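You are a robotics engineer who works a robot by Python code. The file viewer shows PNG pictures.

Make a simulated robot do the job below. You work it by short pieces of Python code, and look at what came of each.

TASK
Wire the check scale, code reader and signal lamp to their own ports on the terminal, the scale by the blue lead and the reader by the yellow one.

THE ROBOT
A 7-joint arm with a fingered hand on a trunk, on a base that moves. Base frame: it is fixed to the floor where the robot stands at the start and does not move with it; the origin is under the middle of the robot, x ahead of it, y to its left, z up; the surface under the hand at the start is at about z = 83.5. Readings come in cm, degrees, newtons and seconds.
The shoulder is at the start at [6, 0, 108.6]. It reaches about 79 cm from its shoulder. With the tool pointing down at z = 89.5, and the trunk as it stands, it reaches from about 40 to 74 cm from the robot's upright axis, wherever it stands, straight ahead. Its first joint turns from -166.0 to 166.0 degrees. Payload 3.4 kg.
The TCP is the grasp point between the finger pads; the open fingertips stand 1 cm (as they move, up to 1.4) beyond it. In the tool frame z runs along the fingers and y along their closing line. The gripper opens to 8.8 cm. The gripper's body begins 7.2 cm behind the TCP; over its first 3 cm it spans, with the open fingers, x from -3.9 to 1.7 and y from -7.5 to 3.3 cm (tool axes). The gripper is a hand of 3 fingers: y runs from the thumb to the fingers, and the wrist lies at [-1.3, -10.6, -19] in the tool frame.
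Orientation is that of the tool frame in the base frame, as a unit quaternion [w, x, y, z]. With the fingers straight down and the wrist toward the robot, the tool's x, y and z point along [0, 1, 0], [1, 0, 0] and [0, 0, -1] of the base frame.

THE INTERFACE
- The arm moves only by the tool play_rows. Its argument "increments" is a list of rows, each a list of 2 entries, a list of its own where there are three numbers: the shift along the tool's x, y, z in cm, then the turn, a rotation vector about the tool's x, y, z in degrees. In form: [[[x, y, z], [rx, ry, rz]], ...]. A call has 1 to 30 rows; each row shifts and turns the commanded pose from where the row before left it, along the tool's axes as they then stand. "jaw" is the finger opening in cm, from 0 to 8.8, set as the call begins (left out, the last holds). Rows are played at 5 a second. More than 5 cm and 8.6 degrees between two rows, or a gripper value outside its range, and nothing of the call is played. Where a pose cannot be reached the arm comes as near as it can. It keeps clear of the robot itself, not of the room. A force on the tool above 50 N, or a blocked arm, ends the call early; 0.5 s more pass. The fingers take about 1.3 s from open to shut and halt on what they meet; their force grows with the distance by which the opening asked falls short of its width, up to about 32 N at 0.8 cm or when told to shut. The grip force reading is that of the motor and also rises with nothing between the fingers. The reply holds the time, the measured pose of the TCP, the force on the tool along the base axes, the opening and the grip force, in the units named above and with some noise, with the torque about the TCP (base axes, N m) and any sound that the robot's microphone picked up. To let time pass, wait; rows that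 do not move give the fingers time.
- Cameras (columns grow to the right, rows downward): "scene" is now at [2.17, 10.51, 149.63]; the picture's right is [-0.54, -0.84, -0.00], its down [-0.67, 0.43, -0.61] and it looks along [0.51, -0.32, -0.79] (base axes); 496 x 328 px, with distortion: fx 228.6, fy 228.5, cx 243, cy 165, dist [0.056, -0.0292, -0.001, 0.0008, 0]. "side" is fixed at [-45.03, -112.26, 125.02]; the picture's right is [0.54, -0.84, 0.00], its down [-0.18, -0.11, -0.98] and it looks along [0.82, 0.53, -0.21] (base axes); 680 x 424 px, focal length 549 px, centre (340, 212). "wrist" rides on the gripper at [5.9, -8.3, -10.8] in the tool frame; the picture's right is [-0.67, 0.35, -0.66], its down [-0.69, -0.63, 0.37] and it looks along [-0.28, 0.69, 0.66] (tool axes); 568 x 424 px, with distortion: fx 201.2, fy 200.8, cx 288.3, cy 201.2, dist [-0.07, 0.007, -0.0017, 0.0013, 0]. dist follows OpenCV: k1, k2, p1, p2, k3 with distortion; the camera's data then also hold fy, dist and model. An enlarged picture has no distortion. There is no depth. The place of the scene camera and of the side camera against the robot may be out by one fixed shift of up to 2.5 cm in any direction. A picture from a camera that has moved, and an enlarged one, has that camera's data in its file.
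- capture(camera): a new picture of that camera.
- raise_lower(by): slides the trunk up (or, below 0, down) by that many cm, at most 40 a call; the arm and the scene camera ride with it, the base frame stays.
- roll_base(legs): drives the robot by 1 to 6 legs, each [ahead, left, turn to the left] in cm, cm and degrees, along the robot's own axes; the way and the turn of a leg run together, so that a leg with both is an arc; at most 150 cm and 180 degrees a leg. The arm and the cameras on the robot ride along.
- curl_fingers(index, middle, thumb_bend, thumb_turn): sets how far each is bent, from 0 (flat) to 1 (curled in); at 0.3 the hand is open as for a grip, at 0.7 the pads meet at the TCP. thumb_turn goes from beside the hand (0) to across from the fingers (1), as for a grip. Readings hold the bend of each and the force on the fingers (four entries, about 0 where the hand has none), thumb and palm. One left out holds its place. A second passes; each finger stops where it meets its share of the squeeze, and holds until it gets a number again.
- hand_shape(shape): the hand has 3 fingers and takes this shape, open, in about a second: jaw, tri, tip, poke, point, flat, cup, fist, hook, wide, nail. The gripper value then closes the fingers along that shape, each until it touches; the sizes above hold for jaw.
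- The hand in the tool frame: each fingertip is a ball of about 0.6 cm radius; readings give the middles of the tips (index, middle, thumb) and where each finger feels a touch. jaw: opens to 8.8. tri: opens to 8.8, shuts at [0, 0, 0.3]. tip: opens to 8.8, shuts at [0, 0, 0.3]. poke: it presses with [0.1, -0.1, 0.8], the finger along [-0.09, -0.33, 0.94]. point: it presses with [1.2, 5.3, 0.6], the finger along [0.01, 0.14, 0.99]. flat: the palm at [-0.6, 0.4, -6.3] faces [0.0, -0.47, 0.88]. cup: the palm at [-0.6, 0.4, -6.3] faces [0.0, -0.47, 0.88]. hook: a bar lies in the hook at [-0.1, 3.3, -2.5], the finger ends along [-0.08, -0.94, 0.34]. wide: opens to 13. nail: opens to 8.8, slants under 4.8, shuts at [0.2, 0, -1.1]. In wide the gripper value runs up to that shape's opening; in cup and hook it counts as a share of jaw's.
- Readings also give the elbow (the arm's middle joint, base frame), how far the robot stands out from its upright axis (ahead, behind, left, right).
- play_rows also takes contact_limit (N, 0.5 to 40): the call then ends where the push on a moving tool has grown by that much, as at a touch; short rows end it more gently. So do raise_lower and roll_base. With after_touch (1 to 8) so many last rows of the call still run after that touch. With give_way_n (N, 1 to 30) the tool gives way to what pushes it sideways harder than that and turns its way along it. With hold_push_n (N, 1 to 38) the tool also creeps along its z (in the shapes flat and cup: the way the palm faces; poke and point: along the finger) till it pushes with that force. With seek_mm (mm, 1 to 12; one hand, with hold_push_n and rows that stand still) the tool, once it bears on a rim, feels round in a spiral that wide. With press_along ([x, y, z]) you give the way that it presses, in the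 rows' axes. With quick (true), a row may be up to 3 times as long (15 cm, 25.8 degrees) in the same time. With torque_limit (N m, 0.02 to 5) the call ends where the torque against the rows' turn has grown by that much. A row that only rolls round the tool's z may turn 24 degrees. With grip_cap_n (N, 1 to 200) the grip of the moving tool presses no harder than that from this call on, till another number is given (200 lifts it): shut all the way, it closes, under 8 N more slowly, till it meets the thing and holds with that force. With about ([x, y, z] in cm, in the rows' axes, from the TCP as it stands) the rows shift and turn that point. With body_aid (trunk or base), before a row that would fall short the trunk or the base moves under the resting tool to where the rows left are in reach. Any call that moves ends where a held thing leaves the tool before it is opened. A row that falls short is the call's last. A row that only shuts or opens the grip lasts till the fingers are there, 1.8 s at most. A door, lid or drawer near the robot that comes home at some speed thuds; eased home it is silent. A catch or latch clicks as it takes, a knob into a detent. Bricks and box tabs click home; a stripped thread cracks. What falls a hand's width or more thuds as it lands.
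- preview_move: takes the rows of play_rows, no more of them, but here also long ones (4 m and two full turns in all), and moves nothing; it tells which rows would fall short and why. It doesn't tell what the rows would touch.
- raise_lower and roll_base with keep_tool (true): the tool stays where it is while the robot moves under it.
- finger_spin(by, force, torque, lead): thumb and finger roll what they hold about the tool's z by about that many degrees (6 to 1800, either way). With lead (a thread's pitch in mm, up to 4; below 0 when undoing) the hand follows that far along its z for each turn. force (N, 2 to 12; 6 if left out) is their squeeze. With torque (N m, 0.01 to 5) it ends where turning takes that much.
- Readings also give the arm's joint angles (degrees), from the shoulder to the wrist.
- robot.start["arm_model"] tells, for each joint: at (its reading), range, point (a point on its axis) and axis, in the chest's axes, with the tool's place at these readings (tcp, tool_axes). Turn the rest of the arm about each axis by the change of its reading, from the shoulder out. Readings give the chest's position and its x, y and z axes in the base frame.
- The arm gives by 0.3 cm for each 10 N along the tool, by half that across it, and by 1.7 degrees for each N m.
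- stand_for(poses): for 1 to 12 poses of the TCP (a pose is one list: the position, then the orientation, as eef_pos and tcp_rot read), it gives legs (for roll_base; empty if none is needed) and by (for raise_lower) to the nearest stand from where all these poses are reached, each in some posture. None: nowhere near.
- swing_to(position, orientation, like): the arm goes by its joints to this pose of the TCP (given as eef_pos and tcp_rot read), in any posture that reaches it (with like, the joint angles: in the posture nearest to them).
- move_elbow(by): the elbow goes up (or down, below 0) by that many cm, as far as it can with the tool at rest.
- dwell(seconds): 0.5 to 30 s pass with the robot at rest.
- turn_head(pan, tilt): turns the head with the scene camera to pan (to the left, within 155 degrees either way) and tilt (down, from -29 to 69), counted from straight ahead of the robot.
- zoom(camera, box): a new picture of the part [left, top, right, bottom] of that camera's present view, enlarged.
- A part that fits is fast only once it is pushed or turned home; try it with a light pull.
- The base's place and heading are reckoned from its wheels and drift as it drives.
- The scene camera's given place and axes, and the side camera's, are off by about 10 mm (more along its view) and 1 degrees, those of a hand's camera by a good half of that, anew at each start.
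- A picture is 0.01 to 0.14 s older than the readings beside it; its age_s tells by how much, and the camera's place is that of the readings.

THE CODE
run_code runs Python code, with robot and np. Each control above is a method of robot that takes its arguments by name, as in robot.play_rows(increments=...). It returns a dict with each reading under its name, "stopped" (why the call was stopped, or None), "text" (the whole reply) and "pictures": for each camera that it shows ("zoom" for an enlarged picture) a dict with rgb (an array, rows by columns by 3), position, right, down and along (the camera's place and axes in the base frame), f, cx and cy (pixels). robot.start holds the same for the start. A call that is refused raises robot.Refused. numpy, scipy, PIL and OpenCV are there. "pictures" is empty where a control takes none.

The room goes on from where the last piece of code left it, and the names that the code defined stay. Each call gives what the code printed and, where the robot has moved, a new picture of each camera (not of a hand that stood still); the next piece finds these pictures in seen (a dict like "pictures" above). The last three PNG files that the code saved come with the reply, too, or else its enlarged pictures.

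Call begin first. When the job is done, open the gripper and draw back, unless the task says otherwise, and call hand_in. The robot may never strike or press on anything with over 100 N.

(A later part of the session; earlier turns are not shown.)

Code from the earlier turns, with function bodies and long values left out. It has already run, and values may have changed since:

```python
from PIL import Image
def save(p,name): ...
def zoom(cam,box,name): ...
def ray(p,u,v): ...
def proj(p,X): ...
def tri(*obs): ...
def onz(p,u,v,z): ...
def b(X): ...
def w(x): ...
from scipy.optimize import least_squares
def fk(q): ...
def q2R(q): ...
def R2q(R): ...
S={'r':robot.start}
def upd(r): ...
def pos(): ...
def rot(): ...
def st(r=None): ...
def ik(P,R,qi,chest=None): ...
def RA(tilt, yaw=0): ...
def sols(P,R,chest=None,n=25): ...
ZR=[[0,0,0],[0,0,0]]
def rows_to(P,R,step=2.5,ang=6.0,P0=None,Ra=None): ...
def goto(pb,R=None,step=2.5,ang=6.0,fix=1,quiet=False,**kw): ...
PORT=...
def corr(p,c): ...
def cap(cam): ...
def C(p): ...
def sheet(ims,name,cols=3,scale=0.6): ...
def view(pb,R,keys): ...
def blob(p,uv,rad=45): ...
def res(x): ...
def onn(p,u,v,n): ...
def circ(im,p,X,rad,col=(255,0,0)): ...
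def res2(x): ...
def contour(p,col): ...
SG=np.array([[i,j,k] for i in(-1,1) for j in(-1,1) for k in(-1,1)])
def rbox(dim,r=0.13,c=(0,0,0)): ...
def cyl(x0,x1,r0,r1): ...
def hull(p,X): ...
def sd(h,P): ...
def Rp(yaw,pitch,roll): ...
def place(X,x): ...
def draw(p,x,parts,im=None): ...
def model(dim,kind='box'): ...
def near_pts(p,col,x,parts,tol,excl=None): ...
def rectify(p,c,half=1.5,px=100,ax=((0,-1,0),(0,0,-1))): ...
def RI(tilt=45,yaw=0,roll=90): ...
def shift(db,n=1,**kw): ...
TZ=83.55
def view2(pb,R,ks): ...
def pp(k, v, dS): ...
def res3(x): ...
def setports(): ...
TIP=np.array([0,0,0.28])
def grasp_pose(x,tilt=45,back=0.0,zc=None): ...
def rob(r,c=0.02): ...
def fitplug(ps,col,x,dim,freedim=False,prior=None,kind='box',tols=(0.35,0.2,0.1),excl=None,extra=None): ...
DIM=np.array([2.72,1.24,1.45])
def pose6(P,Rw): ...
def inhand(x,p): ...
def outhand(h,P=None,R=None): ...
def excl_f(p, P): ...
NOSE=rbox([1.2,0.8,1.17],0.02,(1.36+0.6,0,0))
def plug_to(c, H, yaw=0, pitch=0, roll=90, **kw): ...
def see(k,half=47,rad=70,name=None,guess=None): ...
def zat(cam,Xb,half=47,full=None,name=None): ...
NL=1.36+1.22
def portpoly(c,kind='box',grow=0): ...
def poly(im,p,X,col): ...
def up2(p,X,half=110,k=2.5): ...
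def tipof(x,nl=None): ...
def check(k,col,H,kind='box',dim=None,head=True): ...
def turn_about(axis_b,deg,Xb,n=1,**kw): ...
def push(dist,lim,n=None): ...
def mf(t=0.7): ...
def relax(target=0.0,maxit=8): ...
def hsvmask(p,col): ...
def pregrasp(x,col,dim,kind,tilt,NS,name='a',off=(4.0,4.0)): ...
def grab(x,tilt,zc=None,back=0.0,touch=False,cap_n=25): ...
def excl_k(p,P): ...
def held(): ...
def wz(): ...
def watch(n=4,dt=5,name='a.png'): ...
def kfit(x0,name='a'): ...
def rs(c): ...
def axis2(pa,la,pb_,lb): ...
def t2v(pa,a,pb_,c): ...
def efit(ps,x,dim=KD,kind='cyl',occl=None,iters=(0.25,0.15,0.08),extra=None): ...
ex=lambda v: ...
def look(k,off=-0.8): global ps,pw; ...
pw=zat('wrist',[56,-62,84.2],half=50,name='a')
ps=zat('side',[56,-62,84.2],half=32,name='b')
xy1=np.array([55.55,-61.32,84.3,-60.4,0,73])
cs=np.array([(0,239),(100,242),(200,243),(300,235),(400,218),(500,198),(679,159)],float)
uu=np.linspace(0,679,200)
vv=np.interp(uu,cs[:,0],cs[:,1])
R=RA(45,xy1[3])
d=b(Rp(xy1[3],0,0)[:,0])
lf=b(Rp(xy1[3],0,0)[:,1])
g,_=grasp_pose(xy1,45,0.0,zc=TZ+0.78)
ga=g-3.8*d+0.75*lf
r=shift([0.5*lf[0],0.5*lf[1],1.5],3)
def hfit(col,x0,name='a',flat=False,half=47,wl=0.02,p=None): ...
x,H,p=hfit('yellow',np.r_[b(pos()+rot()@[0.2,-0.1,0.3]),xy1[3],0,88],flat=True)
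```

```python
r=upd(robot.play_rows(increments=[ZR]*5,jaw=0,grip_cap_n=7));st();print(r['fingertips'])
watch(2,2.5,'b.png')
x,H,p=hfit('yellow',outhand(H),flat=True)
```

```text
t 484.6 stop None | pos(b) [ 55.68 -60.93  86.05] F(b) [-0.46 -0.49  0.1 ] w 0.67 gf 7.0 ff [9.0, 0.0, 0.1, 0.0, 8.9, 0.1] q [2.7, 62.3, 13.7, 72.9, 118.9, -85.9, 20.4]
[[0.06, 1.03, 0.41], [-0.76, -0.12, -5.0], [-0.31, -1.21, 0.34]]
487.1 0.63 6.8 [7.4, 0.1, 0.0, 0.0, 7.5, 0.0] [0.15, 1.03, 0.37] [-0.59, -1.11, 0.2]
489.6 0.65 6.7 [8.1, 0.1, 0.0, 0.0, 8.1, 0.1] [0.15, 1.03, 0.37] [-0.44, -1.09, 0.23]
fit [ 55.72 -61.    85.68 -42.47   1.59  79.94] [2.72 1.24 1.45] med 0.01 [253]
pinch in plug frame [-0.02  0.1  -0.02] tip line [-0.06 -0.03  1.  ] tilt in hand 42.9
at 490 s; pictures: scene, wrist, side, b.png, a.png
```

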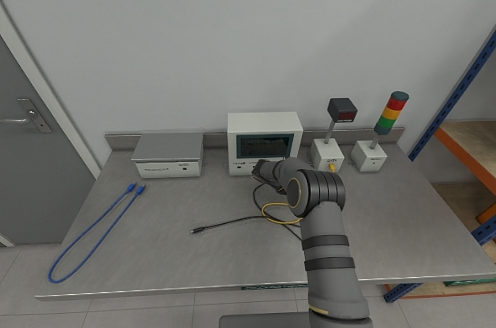

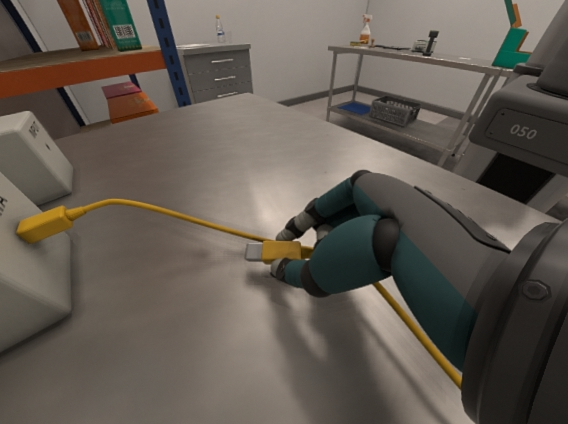

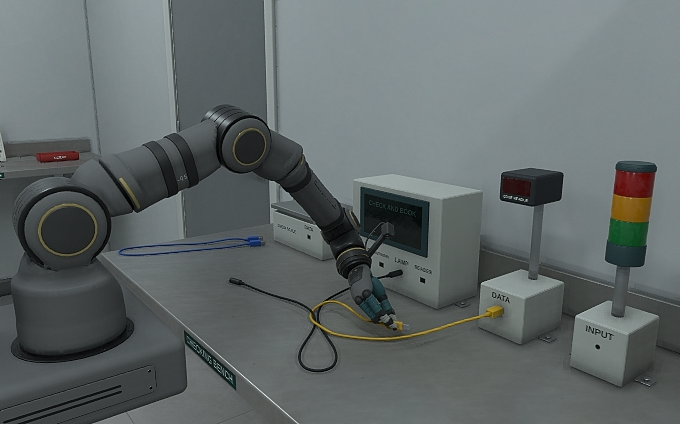

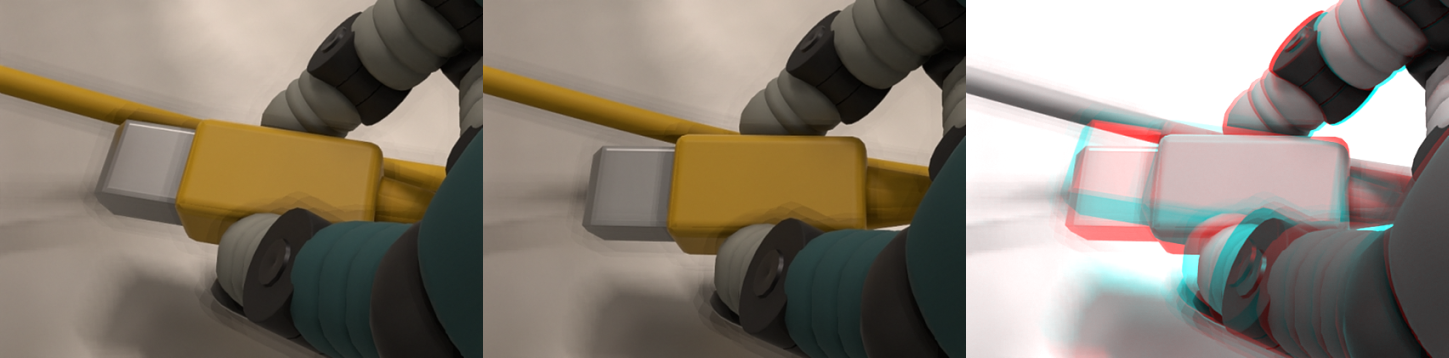

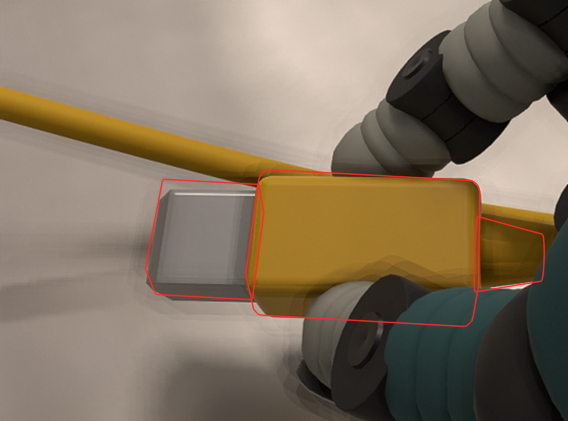

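```python
for pb,yaw in [([58,-58.5,85.8],-40),([61,-55.5,85.6],-20),([62.5,-55,85.4],-15)]:
    goto(pb,RA(45,yaw),step=1.2,ang=5,fix=0)
    if not held(): break
r=shift([0,0,-1.0],8,contact_limit=1.5);st()
upd(robot.play_rows(increments=[ZR]*4,jaw=2.6));shift([-0.5,0,2.5],3)
goto([58,-54.5,88.5],RA(45,-5),fix=0);upd(robot.dwell(seconds=0.5))
pw=zat('wrist',[62.8,-55,84.2],half=50,name='a');ps=zat('side',[62.8,-55,84.2],half=32,name='b')
```

```text
t 491.1 stop None | pos(b) [ 57.94 -58.52  85.91] F(b) [ 0.81 -0.77  0.8 ] w 0.65 gf 7.0 ff [8.1, 0.1, 0.0, 0.1, 8.1, 0.0] q [0.6, 56.5, 13.4, 85.5, 107.2, -73.8, 18.6]
t 492.5 stop None | pos(b) [ 61.07 -55.54  85.54] F(b) [ 0.13 -0.06  0.4 ] w 0.65 gf 7.2 ff [8.1, 0.1, 0.1, 0.0, 8.0, 0.1] q [-0.9, 53.0, 12.1, 93.5, 93.5, -61.7, 18.1]
t 493.4 stop None | pos(b) [ 62.46 -54.82  85.41] F(b) [-0.2   0.25 -0.3 ] w 0.65 gf 6.6 ff [8.4, 0.1, 0.0, 0.1, 8.5, 0.1] q [-0.9, 53.4, 11.6, 92.9, 90.2, -58.7, 16.8]
t 495.6 stop stopped in row 8: the force on the tool changed by as much as was asked; the commanded pose now lies on the row's line, as far along as the tool got | pos(b) [ 62.48 -54.95  84.79] F(b) [ 0.32  0.01 -0.2 ] w 0.72 gf 6.8 ff [8.3, 0.1, 0.0, 0.0, 8.4, 0.1] q [-1.0, 54.5, 11.4, 92.3, 89.7, -58.5, 17.4]
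t 499.3 stop None | pos(b) [ 57.86 -54.46  88.69] F(b) [-0.08  0.5   0.  ] w 2.76 gf 0.0 ff [0.1, 0.0, 0.0, 0.1, 0.0, 0.1] q [0.7, 38.2, 10.8, 114.5, 78.7, -51.4, 23.6]
at 500 s; pictures: scene, wrist, side, a.png, b.png
```

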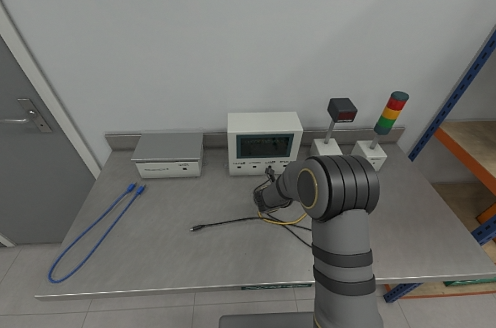

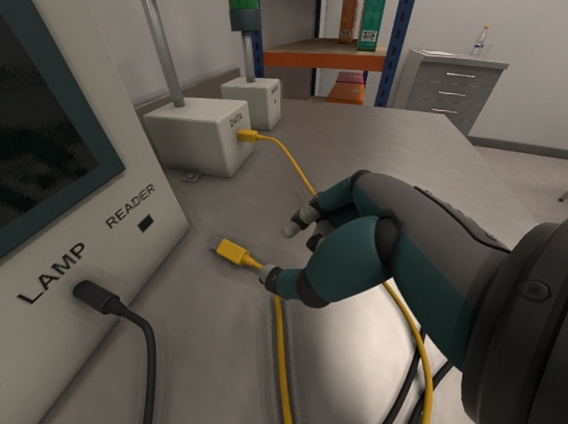

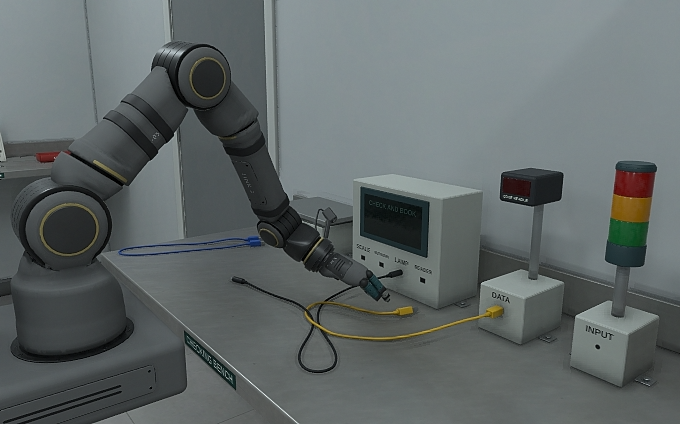

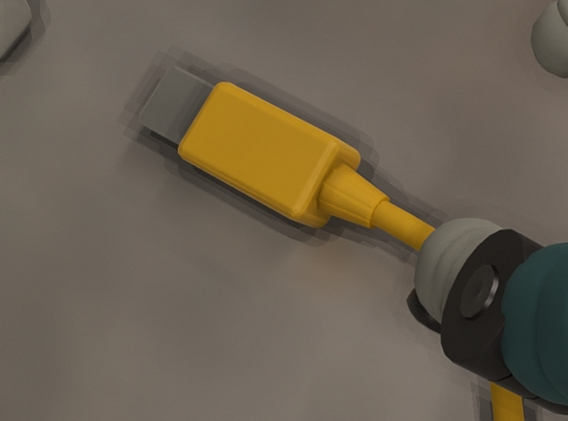

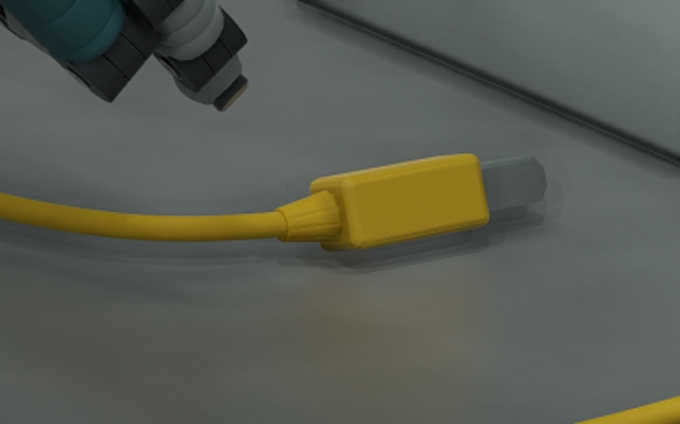

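```python
ps['cam']='side'
def wire(p,xx):
    im=draw(p,xx,model(DIM)+[NOSE])
    for s_ in SG:
        for j in range(3):
            if s_[j]>0:
                s2=s_.copy();s2[j]=-1;poly(im,p,place(np.array([s_,s2])*(DIM/2-0.04),xx),(0,255,255))
    return im
def fit2(pw,ps,col,x,excl=None,tols=(0.3,0.2,0.1,0.06)):
    # two views; the side picture may be shifted by a small unknown amount
    x=np.array(x,float);x0=x.copy();off=np.zeros(2);body=model(DIM)[0]
    for tol in tols:
        p2=dict(ps);p2['cx']=ps['cx']+off[0];p2['cy']=ps['cy']+off[1]
        (P1,s1),(P2,s2)=near_pts(pw,col,x,model(DIM),tol,excl),near_pts(p2,col,x,model(DIM),tol)
        c1,c2=C(pw),C(ps)
        def f(v): return np.r_[rob(sd(hull(c1,place(body,v[:6])),P1)*s1,tol/5),rob(sd(hull(c2,place(body,v[:6]))+v[6:],P2)*s2,tol/5),v[6:]*s2*0.2,(v[:6]-x0)*0.001]
        s=least_squares(f,np.r_[x,off],x_scale=[1,1,1,20,20,20,40,40]);x=s.x[:6];off=s.x[6:]
    p2=dict(ps);p2['cx']=ps['cx']+off[0];p2['cy']=ps['cy']+off[1]
    print('fit2',x,off*s2,np.median(np.abs(s.fun)).round(3))
    sheet([wire(pw,x),wire(p2,x)],'a.png',2,1)
    return x
c,e=t2v(pw,(268,155),ps,(400,201));bo,e2=t2v(pw,(380,214),ps,(280,225));d=(c-bo)/np.linalg.norm(c-bo);print(c,e,bo)
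xy1=fit2(pw,ps,'yellow',[*c,np.degrees(np.arctan2(d[1],d[0])),0,70])
```

```text
[ 63.56 -55.69  84.39] [0.04, 0.04] [ 61.18 -55.15  84.37]
fit2 [ 63.41 -55.61  84.57 -13.42   0.31  65.42] [0.16 0.17] 0.005
at 500 s; pictures: a.png
```

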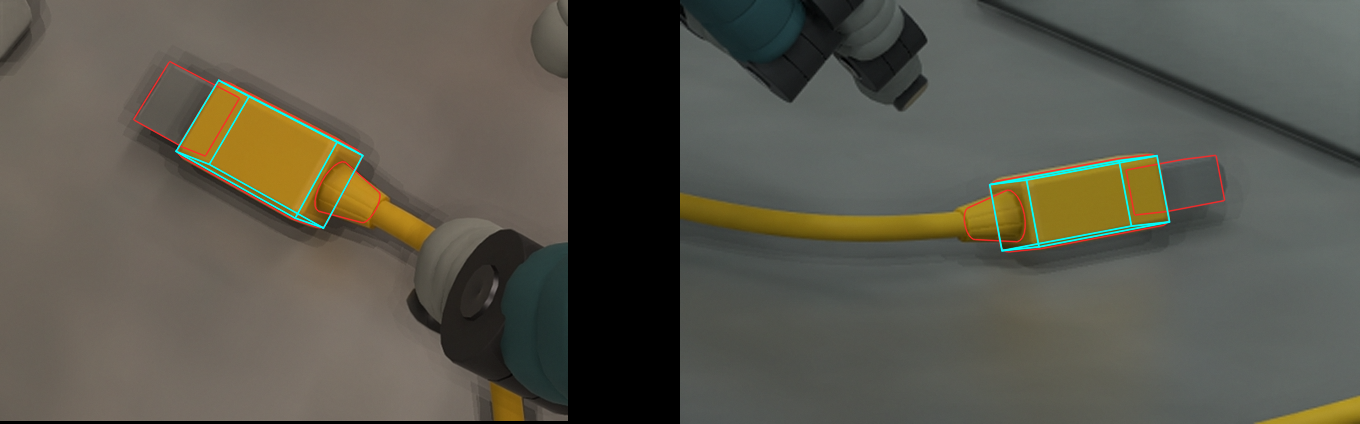

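```python
c=np.array([63.5,-55.68,84.42]);R=RI(50,-13.4,-18)
upd(robot.play_rows(increments=[ZR]*2,jaw=2.1))
up=b(Rp(-13.4,0,-18)[:,2]);rt=b(R[:,1])
g=b(w(c+0.22*up+0.2*rt)-R@TIP)
goto(g+2.0*up,R,step=1.2);r=goto(g,R,step=0.3,contact_limit=2,fix=0)
print([b(pos()+rot()@f) for f in np.array(r['fingertips'])],r.get('touch'))
zat('wrist',c,name='b');zat('side',c,half=32,name='c')
```

```text
t 503.3 stop None | pos(b) [ 63.56 -55.17  86.95] F(b) [-0.05 -0.44 -0.4 ] w 1.75 gf 0.0 ff [0.0, 0.0, 0.0, 0.0, 0.1, 0.1] q [-8.3, 60.6, 6.5, 86.9, 83.7, -71.8, 14.9]
STOPPED t: 505.7
eef_pos: [40.69, -73.83, 84.92]
tcp_rot: [0.254, 0.877, -0.193, 0.36]
ft_force: [0.7, -0.5, 0.1]
torque: [0.01, -0.01, 0.01]
width: 2.1
gripper_force: 0.1
shape: tip
bend: [0.59, 0.93, 0.59, 1.0]
finger forces: [0.0, 0.0, 0.0, 0.0, 0.7, 0.1]
fingertips: [[0.0, 1.69, 0.43], [-0.65, -0.22, -3.98], [-0.06, -1.73, 0.2]]
touch: [-, -, [-0.43, -1.79, 0.94]]
joint angles: [-7.9, 63.3, 6.0, 86.0, 82.7, -70.9, 17.0]
elbow: [16.18, -53.5, 117.08]
joints allow a turn about the tool's z of: [340.0, -350.0]
trunk travel left (down, up): [-55.9, 3.1]
robot x, y, heading: [-13.67, -46.53, -20.4]
stands out: [62.2, 26.7, 26.3, 27.8]
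chest position: [-13.54, -46.15, 108.61]
chest axes: [[0.9373, -0.3484, 0.0], [0.3484, 0.9373, -0.0007], [0.0002, 0.0006, 1.0]]
head pan, tilt: [-2.9, 45.0]
stopped in row 8: the force on the tool changed by as much as was asked; the commanded pose now lies on the row's line, as far along as the tool got
[array([ 63.22, -57.41,  85.17]), array([ 60.12, -54.06,  86.81]), array([ 63.77, -54.16,  84.22])] [None, None, [-0.43, -1.79, 0.94]]
at 506 s; pictures: scene, wrist, side, b.png, c.png
```

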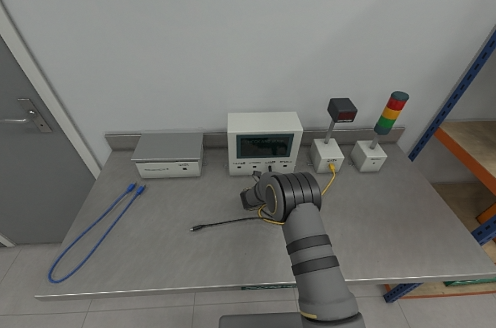

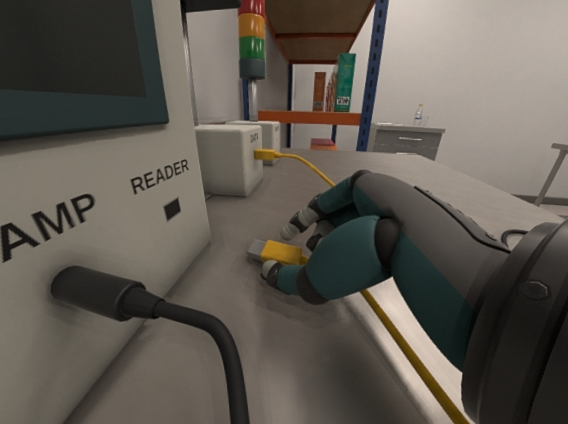

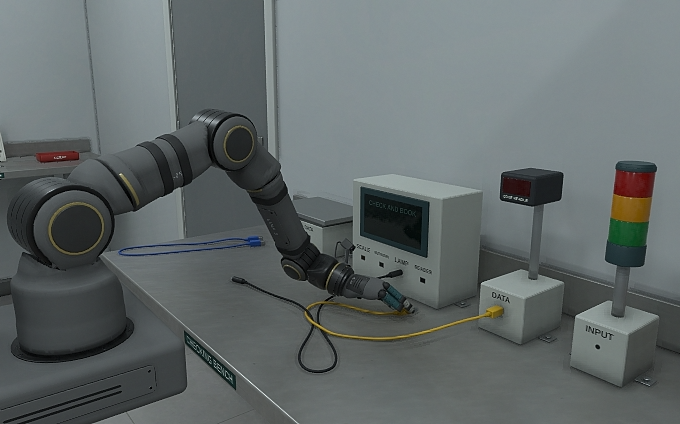

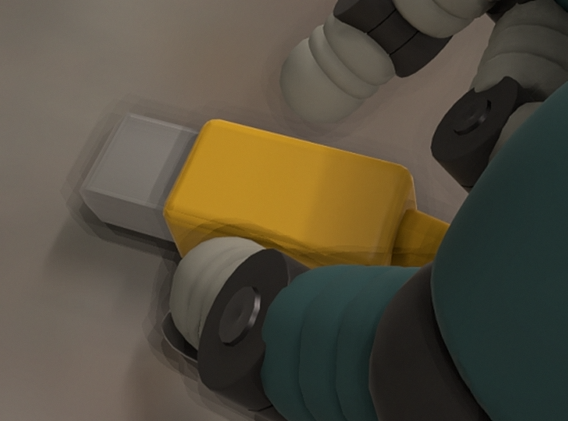

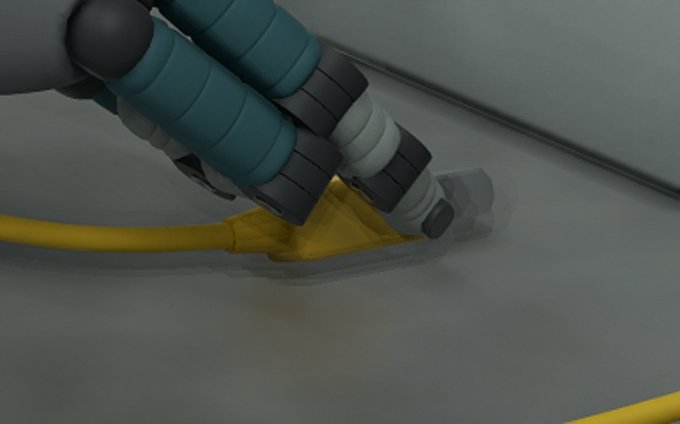

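```python
r=upd(robot.play_rows(increments=[ZR]*8,jaw=0,grip_cap_n=10));st();print(r['fingertips'],r.get('touch'))
r=shift([0,0,1.2],3);st();print(r['fingertips'])
watch(2,2.0,'b.png')
x,H,p=hfit('yellow',np.r_[b(pos()+rot()@[0.0,-0.1,0.4]),-13,0,70],flat=True,wl=0.005)
pw=p;ps=zat('side',b(pos()),half=32,name='c')
```

```text
t 508.1 stop None | pos(b) [ 63.3  -55.67  84.92] F(b) [-0.12 -0.26 -0.3 ] w 0.69 gf 10.5 ff [11.1, 0.0, 0.0, 0.1, 11.1, 0.0] q [-8.0, 63.3, 6.0, 86.0, 82.7, -70.9, 17.0]
[[0.15, 1.01, 0.42], [-0.68, -0.17, -4.97], [0.04, -1.27, 0.32]] [[0.03, 0.67, 0.5], None, [-0.03, -0.79, 0.31]]
t 509.2 stop None | pos(b) [ 63.26 -55.5   86.02] F(b) [ 0.24 -0.66 -0.2 ] w 0.7 gf 9.7 ff [10.9, 0.0, 0.0, 0.0, 11.0, 0.0] q [-7.8, 61.2, 6.2, 87.3, 83.1, -71.0, 16.1]
[[0.15, 1.01, 0.42], [-0.68, -0.17, -4.97], [0.04, -1.27, 0.32]]
511.2 0.7 10.0 [10.9, 0.0, 0.1, 0.0, 11.1, 0.0] [0.15, 1.01, 0.42] [0.04, -1.27, 0.32]
513.2 0.75 10.2 [10.4, 0.1, 0.1, 0.1, 10.2, 0.0] [0.08, 0.89, 0.4] [0.24, -1.26, 0.33]
fit [ 63.61 -55.64  85.71 -16.52   2.39  77.83] [2.72 1.24 1.45] med 0.005 [239]
pinch in plug frame [ 0.24  0.32 -0.03] tip line [0.04 0.02 1.  ] tilt in hand 48.6
at 513 s; pictures: scene, wrist, side, b.png, a.png, c.png
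```

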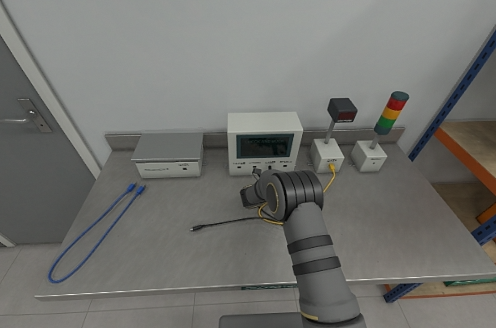

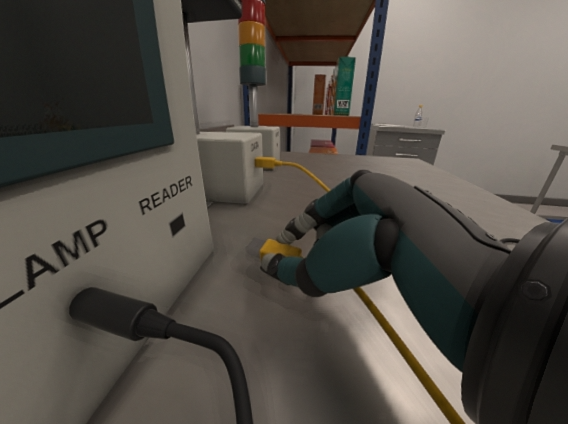

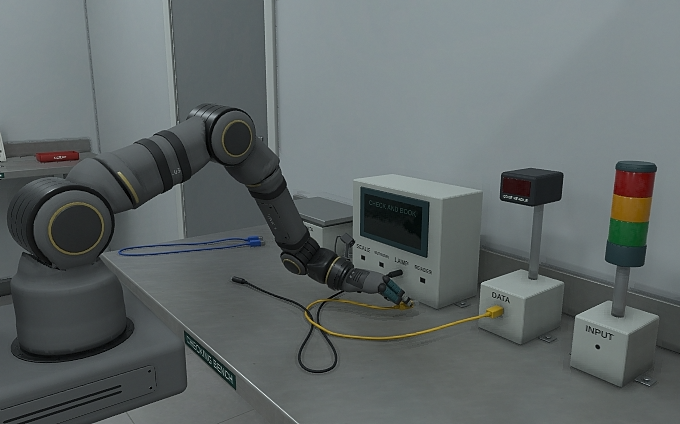

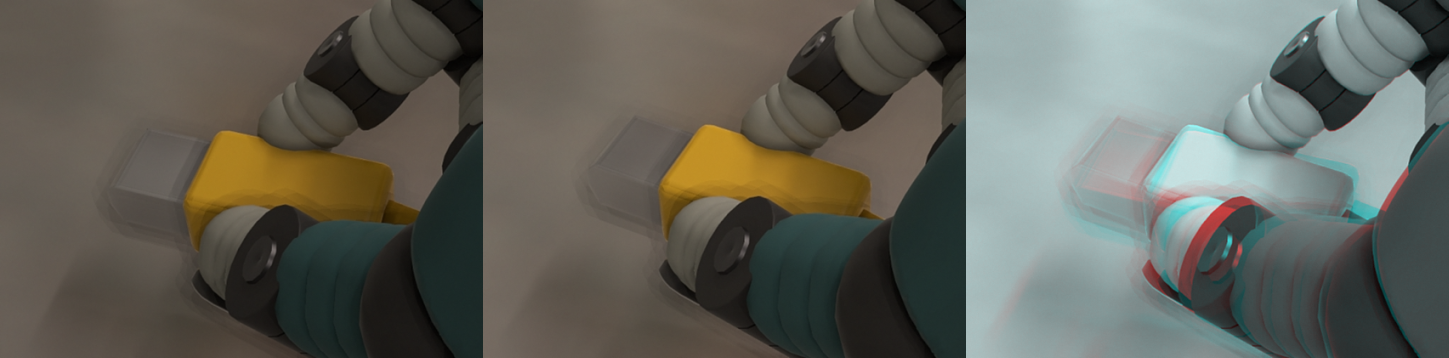

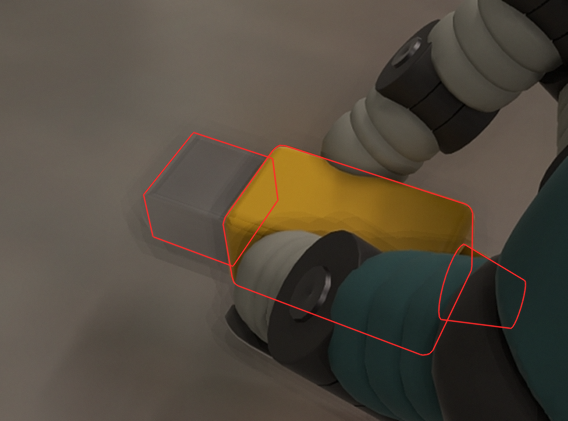

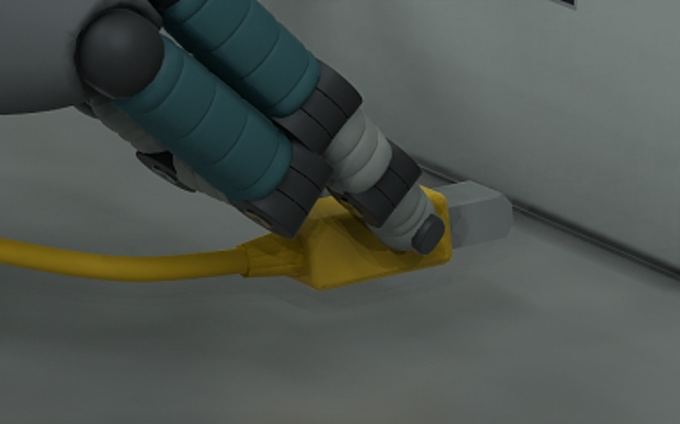

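```python
watch(4,1.5,'b.png')
x,H,p=hfit('yellow',outhand(H),flat=True,wl=0.005)
```

```text
514.7 0.75 9.8 [10.9, 0.1, 0.0, 0.0, 10.9, 0.0] [0.08, 0.89, 0.4] [0.22, -1.37, 0.25]
516.2 0.55 10.1 [10.3, 0.0, 0.0, 0.1, 10.4, 0.0] [0.08, 0.89, 0.4] [-0.1, -1.37, 0.33]
517.7 0.58 9.7 [10.5, 0.0, 0.0, 0.1, 10.6, 0.1] [0.08, 0.89, 0.4] [-0.02, -1.34, 0.25]
519.2 0.59 10.1 [10.5, 0.0, 0.1, 0.0, 10.4, 0.0] [0.08, 0.89, 0.4] [0.33, -1.34, 0.2]
fit [ 63.58 -55.7   85.65  13.36  23.87  68.23] [2.72 1.24 1.45] med 0.006 [213]
pinch in plug frame [0.45 0.3  0.01] tip line [-0.34 -0.02  0.94] tilt in hand 17.9
at 519 s; pictures: scene, wrist, side, b.png, a.png
```

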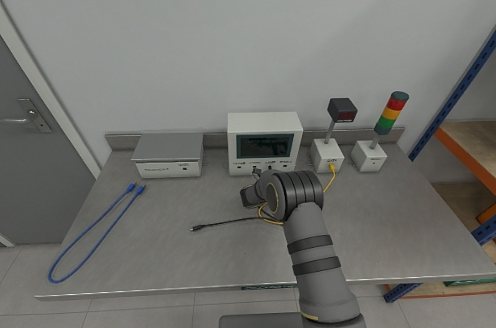

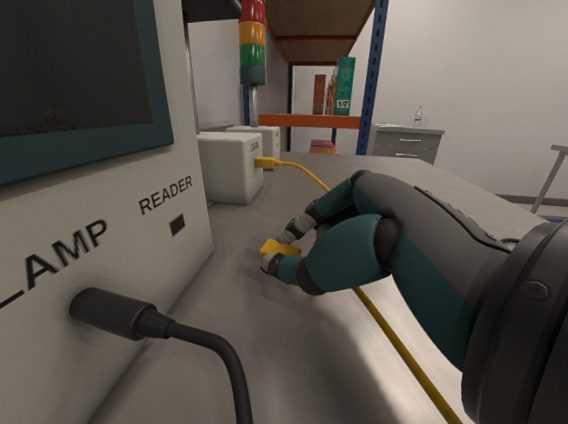

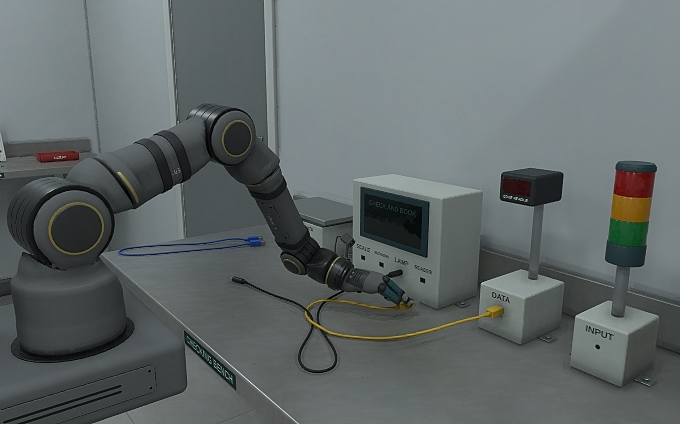

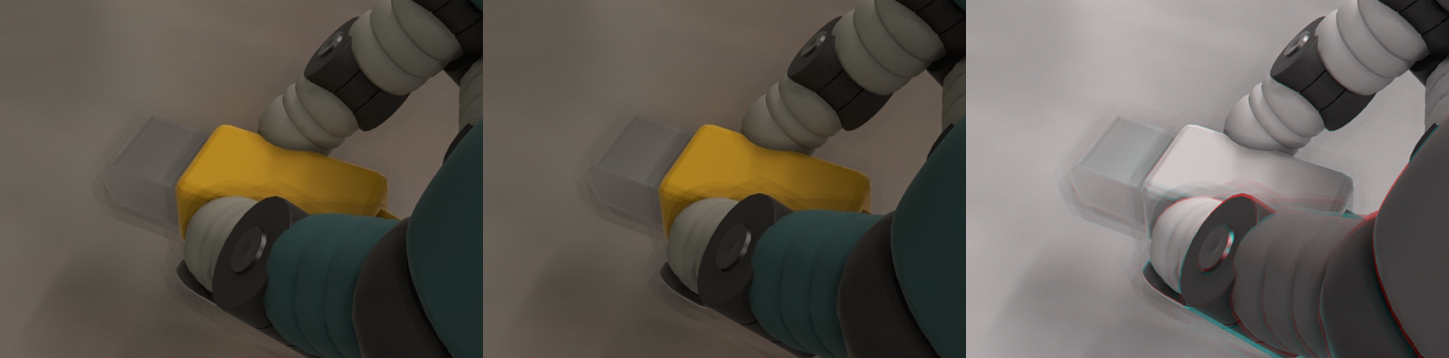

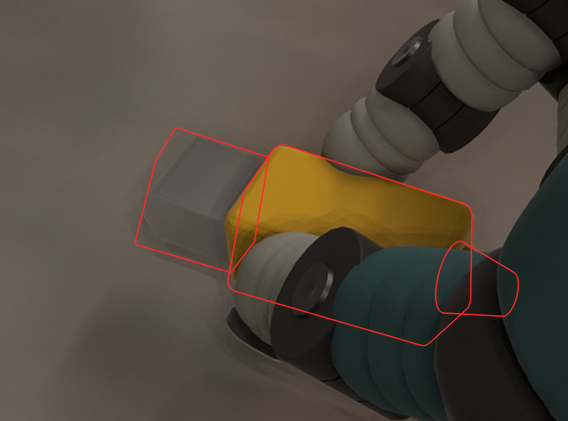

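```python
def mon(n,dt=0.7):
    for i in range(n):
        r=upd(robot.dwell(seconds=dt));print(r['t'],r['width'],r['gripper_force'],r['finger forces'],r['fingertips'][0],r['fingertips'][2],r['bend'])
r=upd(robot.play_rows(increments=[ZR]*3,jaw=0,grip_cap_n=4));mon(7)
r=upd(robot.play_rows(increments=[ZR]*3,jaw=0,grip_cap_n=14));mon(8)
zat('wrist',b(pos()),name='a')
```

```text
521.1 0.83 3.8 [5.3, 0.0, 0.0, 0.0, 5.3, 0.1] [0.01, 0.85, 0.32] [0.07, -1.4, 0.3] [0.66, 0.99, 0.66, 1.0]
521.8 0.86 3.8 [4.7, 0.0, 0.0, 0.0, 4.8, 0.0] [0.0, 1.02, 0.26] [0.02, -1.25, 0.33] [0.65, 0.99, 0.66, 1.0]
522.5 0.86 3.9 [4.8, 0.0, 0.0, 0.0, 4.8, 0.0] [0.0, 1.02, 0.26] [0.02, -1.25, 0.33] [0.65, 0.99, 0.66, 1.0]
523.2 0.86 4.5 [4.7, 0.1, 0.0, 0.0, 4.7, 0.0] [0.0, 1.02, 0.26] [0.02, -1.25, 0.33] [0.65, 0.99, 0.66, 1.0]
523.9 0.86 4.2 [4.7, 0.0, 0.1, 0.0, 4.8, 0.0] [0.0, 1.02, 0.26] [0.02, -1.25, 0.33] [0.65, 0.99, 0.66, 1.0]
524.6 0.86 3.9 [4.7, 0.0, 0.0, 0.1, 4.8, 0.1] [0.0, 1.02, 0.26] [0.02, -1.25, 0.33] [0.65, 0.99, 0.66, 1.0]
525.3 0.86 3.6 [4.7, 0.0, 0.0, 0.1, 4.8, 0.0] [0.0, 1.02, 0.26] [0.02, -1.25, 0.33] [0.65, 0.99, 0.66, 1.0]
526.7 0.84 14.5 [14.0, 0.1, 0.0, 0.0, 14.0, 0.1] [0.15, 1.03, 0.27] [-0.01, -1.16, 0.3] [0.66, 1.0, 0.65, 1.0]
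527.4 0.84 13.8 [13.9, 0.0, 0.1, 0.1, 13.9, 0.1] [0.15, 1.03, 0.27] [-0.01, -1.16, 0.3] [0.66, 1.0, 0.65, 1.0]
528.1 0.84 14.8 [13.9, 0.0, 0.1, 0.0, 13.8, 0.0] [0.15, 1.03, 0.27] [-0.01, -1.16, 0.3] [0.66, 1.0, 0.65, 1.0]
528.8 0.84 14.6 [13.9, 0.0, 0.0, 0.0, 13.9, 0.0] [0.15, 1.03, 0.27] [-0.01, -1.16, 0.3] [0.66, 1.0, 0.65, 1.0]
529.5 0.84 13.9 [13.9, 0.1, 0.1, 0.0, 13.9, 0.0] [0.15, 1.03, 0.27] [-0.01, -1.16, 0.3] [0.66, 1.0, 0.65, 1.0]
530.2 0.79 13.7 [13.8, 0.0, 0.0, 0.1, 13.8, 0.0] [0.15, 1.03, 0.27] [0.11, -1.24, 0.2] [0.66, 1.0, 0.66, 1.0]
530.9 0.79 14.3 [13.8, 0.0, 0.0, 0.0, 13.8, 0.0] [0.15, 1.03, 0.27] [0.11, -1.24, 0.2] [0.66, 1.0, 0.66, 1.0]
531.6 0.79 13.8 [13.9, 0.0, 0.0, 0.1, 13.7, 0.0] [0.15, 1.03, 0.27] [0.11, -1.24, 0.2] [0.66, 1.0, 0.66, 1.0]
at 532 s; pictures: scene, wrist, side, a.png
```

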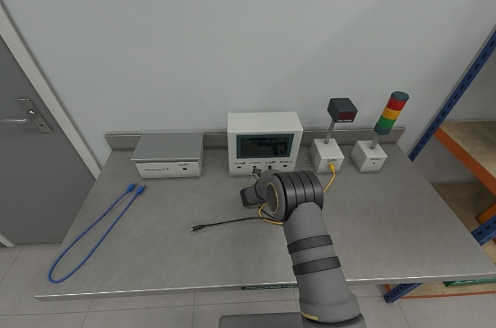

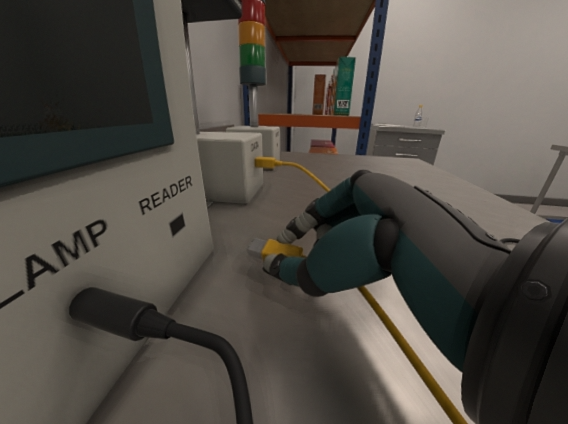

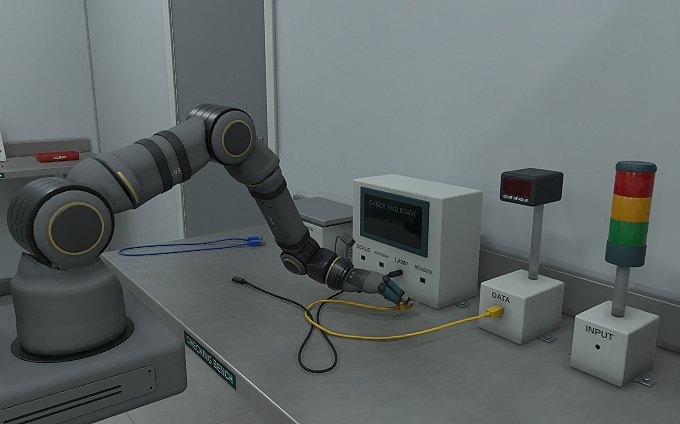

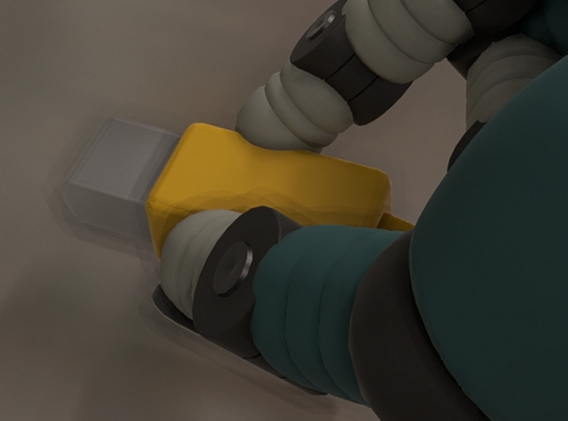

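```python
x,H,p=hfit('yellow',np.r_[b(pos()+rot()@[0.0,-0.1,0.4]),-13,0,72],flat=True,wl=0.03)
PORT['Tr']=np.array([69.97,-53.85,88.48])
plug_to([64.0,-54.6,87],H,yaw=-6,roll=86,step=1,ang=4,fix=0)
plug_to(PORT['Tr']-[NL+1.8,0,0],H,step=1,ang=4,fix=0);upd(robot.dwell(seconds=0.5));st();print(S['r']['fingertips'])
def measure(k,col,H,flat=True):
    global pw,ps
    x0=outhand(H)
    pw=zat('wrist',(tipof(x0)+x0[:3])/2,half=47);pw['tips']=S['r']['fingertips']
    ps=zat('side',(tipof(x0)+x0[:3])/2,half=32)
    x,Hn,_=hfit(col,x0,flat=flat,p=pw,name='b')
    im1,im2=wire(pw,x),wire(ps,x);poly(im1,pw,portpoly(PORT[k]),(0,255,0));poly(im2,ps,portpoly(PORT[k]),(0,255,0))
    sheet([im1,im2],'a.png',2,1.1);sheet([np.clip(pw['rgb']*1.5,0,255).astype(np.uint8),np.clip(ps['rgb']*1.5,0,255).astype(np.uint8)],'b.png',2,1)
    print('tip',tipof(x),'port-tip',PORT[k]-tipof(x))
    return x,Hn
x,H=measure('Tr','yellow',H)
```

```text
fit [ 63.5  -55.77  85.66 -13.02   1.77  72.34] [2.72 1.24 1.45] med 0.005 [229]
pinch in plug frame [ 0.2   0.48 -0.04] tip line [ 0.04 -0.    1.  ] tilt in hand 48.1
t 533.1 stop None | pos(b) [ 63.91 -54.74  87.69] F(b) [-0.22  0.03 -0.6 ] w 0.8 gf 13.7 ff [14.5, 0.0, 0.1, 0.0, 14.5, 0.0] q [-1.9, 50.1, 8.8, 97.7, 78.7, -55.3, 19.9]
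t 534.1 stop None | pos(b) [ 65.54 -54.09  89.15] F(b) [1.   0.47 0.6 ] w 0.76 gf 13.7 ff [13.8, 0.0, 0.1, 0.0, 13.9, 0.0] q [0.7, 46.7, 9.2, 98.6, 75.2, -47.2, 17.9]
t 534.6 stop None | pos(b) [ 65.56 -54.06  89.12] F(b) [-0.3  -0.64 -0.2 ] w 0.76 gf 13.7 ff [13.9, 0.1, 0.0, 0.1, 13.9, 0.1] q [0.7, 46.8, 9.2, 98.6, 75.2, -47.2, 18.0]
[[0.15, 1.03, 0.27], [-0.68, -0.2, -4.89], [-0.03, -1.21, 0.37]]
fit [ 65.56 -53.88  88.4    1.43  -1.14  86.21] [2.72 1.24 1.45] med 0.005 [221]
pinch in plug frame [ 0.24  0.4  -0.01] tip line [0.   0.03 1.  ] tilt in hand 49.3
tip [ 68.14 -53.81  88.34] port-tip [ 1.83 -0.04  0.14]
at 535 s; pictures: scene, wrist, side, a.png, b.png
```

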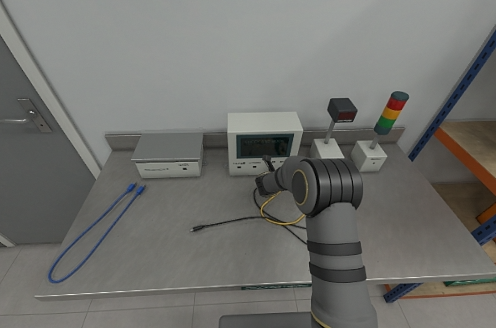

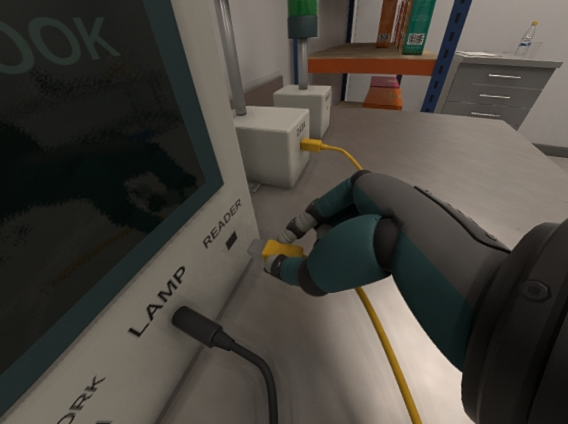

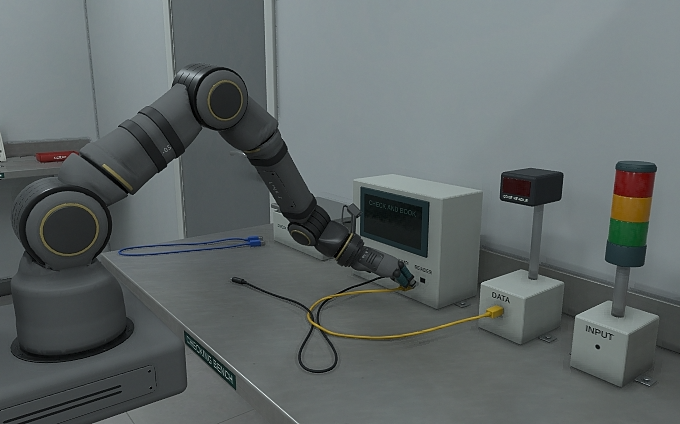

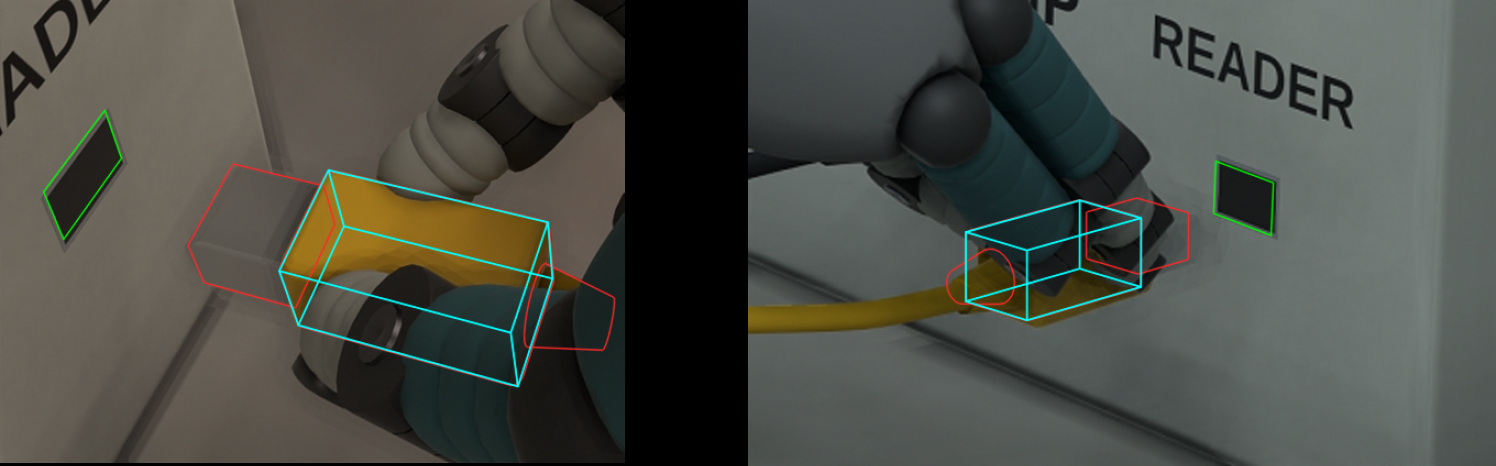

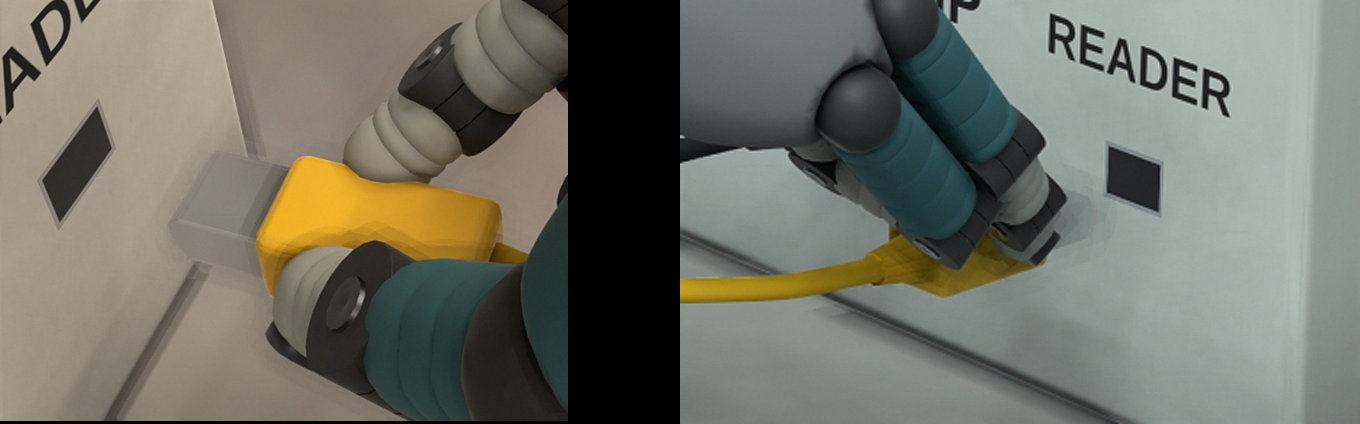

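```python
T=tipof(x)
a=np.array([3.5,-0.5,-1.0]);turn_about(a/np.linalg.norm(a),np.linalg.norm(a),T,1)
shift([1.45,0.0,0.2],3,contact_limit=3);upd(robot.dwell(seconds=0.5));st();print(S['r']['fingertips'])
x,H=measure('Tr','yellow',H)
look('Tr',-0.8);sheet([np.array(Image.open('a.png')),np.array(Image.open('b.png'))],'b.png',2,1)
im1,im2=draw(pw,x,[NOSE]),draw(ps,x,[NOSE]);poly(im1,pw,portpoly(PORT['Tr']),(0,255,0));poly(im2,ps,portpoly(PORT['Tr']),(0,255,0));sheet([im1,im2],'a.png',2,1)
```

```text
t 536.8 stop None | pos(b) [ 67.04 -53.93  89.2 ] F(b) [-0.43 -0.58 -0.1 ] w 0.79 gf 13.7 ff [14.7, 0.0, 0.1, 0.1, 14.6, 0.0] q [1.8, 47.9, 10.1, 94.7, 78.1, -44.9, 16.2]
[[0.15, 1.03, 0.27], [-0.68, -0.2, -4.89], [0.19, -1.16, 0.28]]
fit [ 67.01 -53.88  88.62  -2.04   0.66  94.45] [2.72 1.24 1.45] med 0.005 [219]
pinch in plug frame [ 0.24  0.46 -0.02] tip line [0.01 0.02 1.  ] tilt in hand 48.0
tip [ 69.59 -53.97  88.65] port-tip [ 0.38  0.12 -0.17]
at 537 s; pictures: scene, wrist, side, b.png, a.png
```

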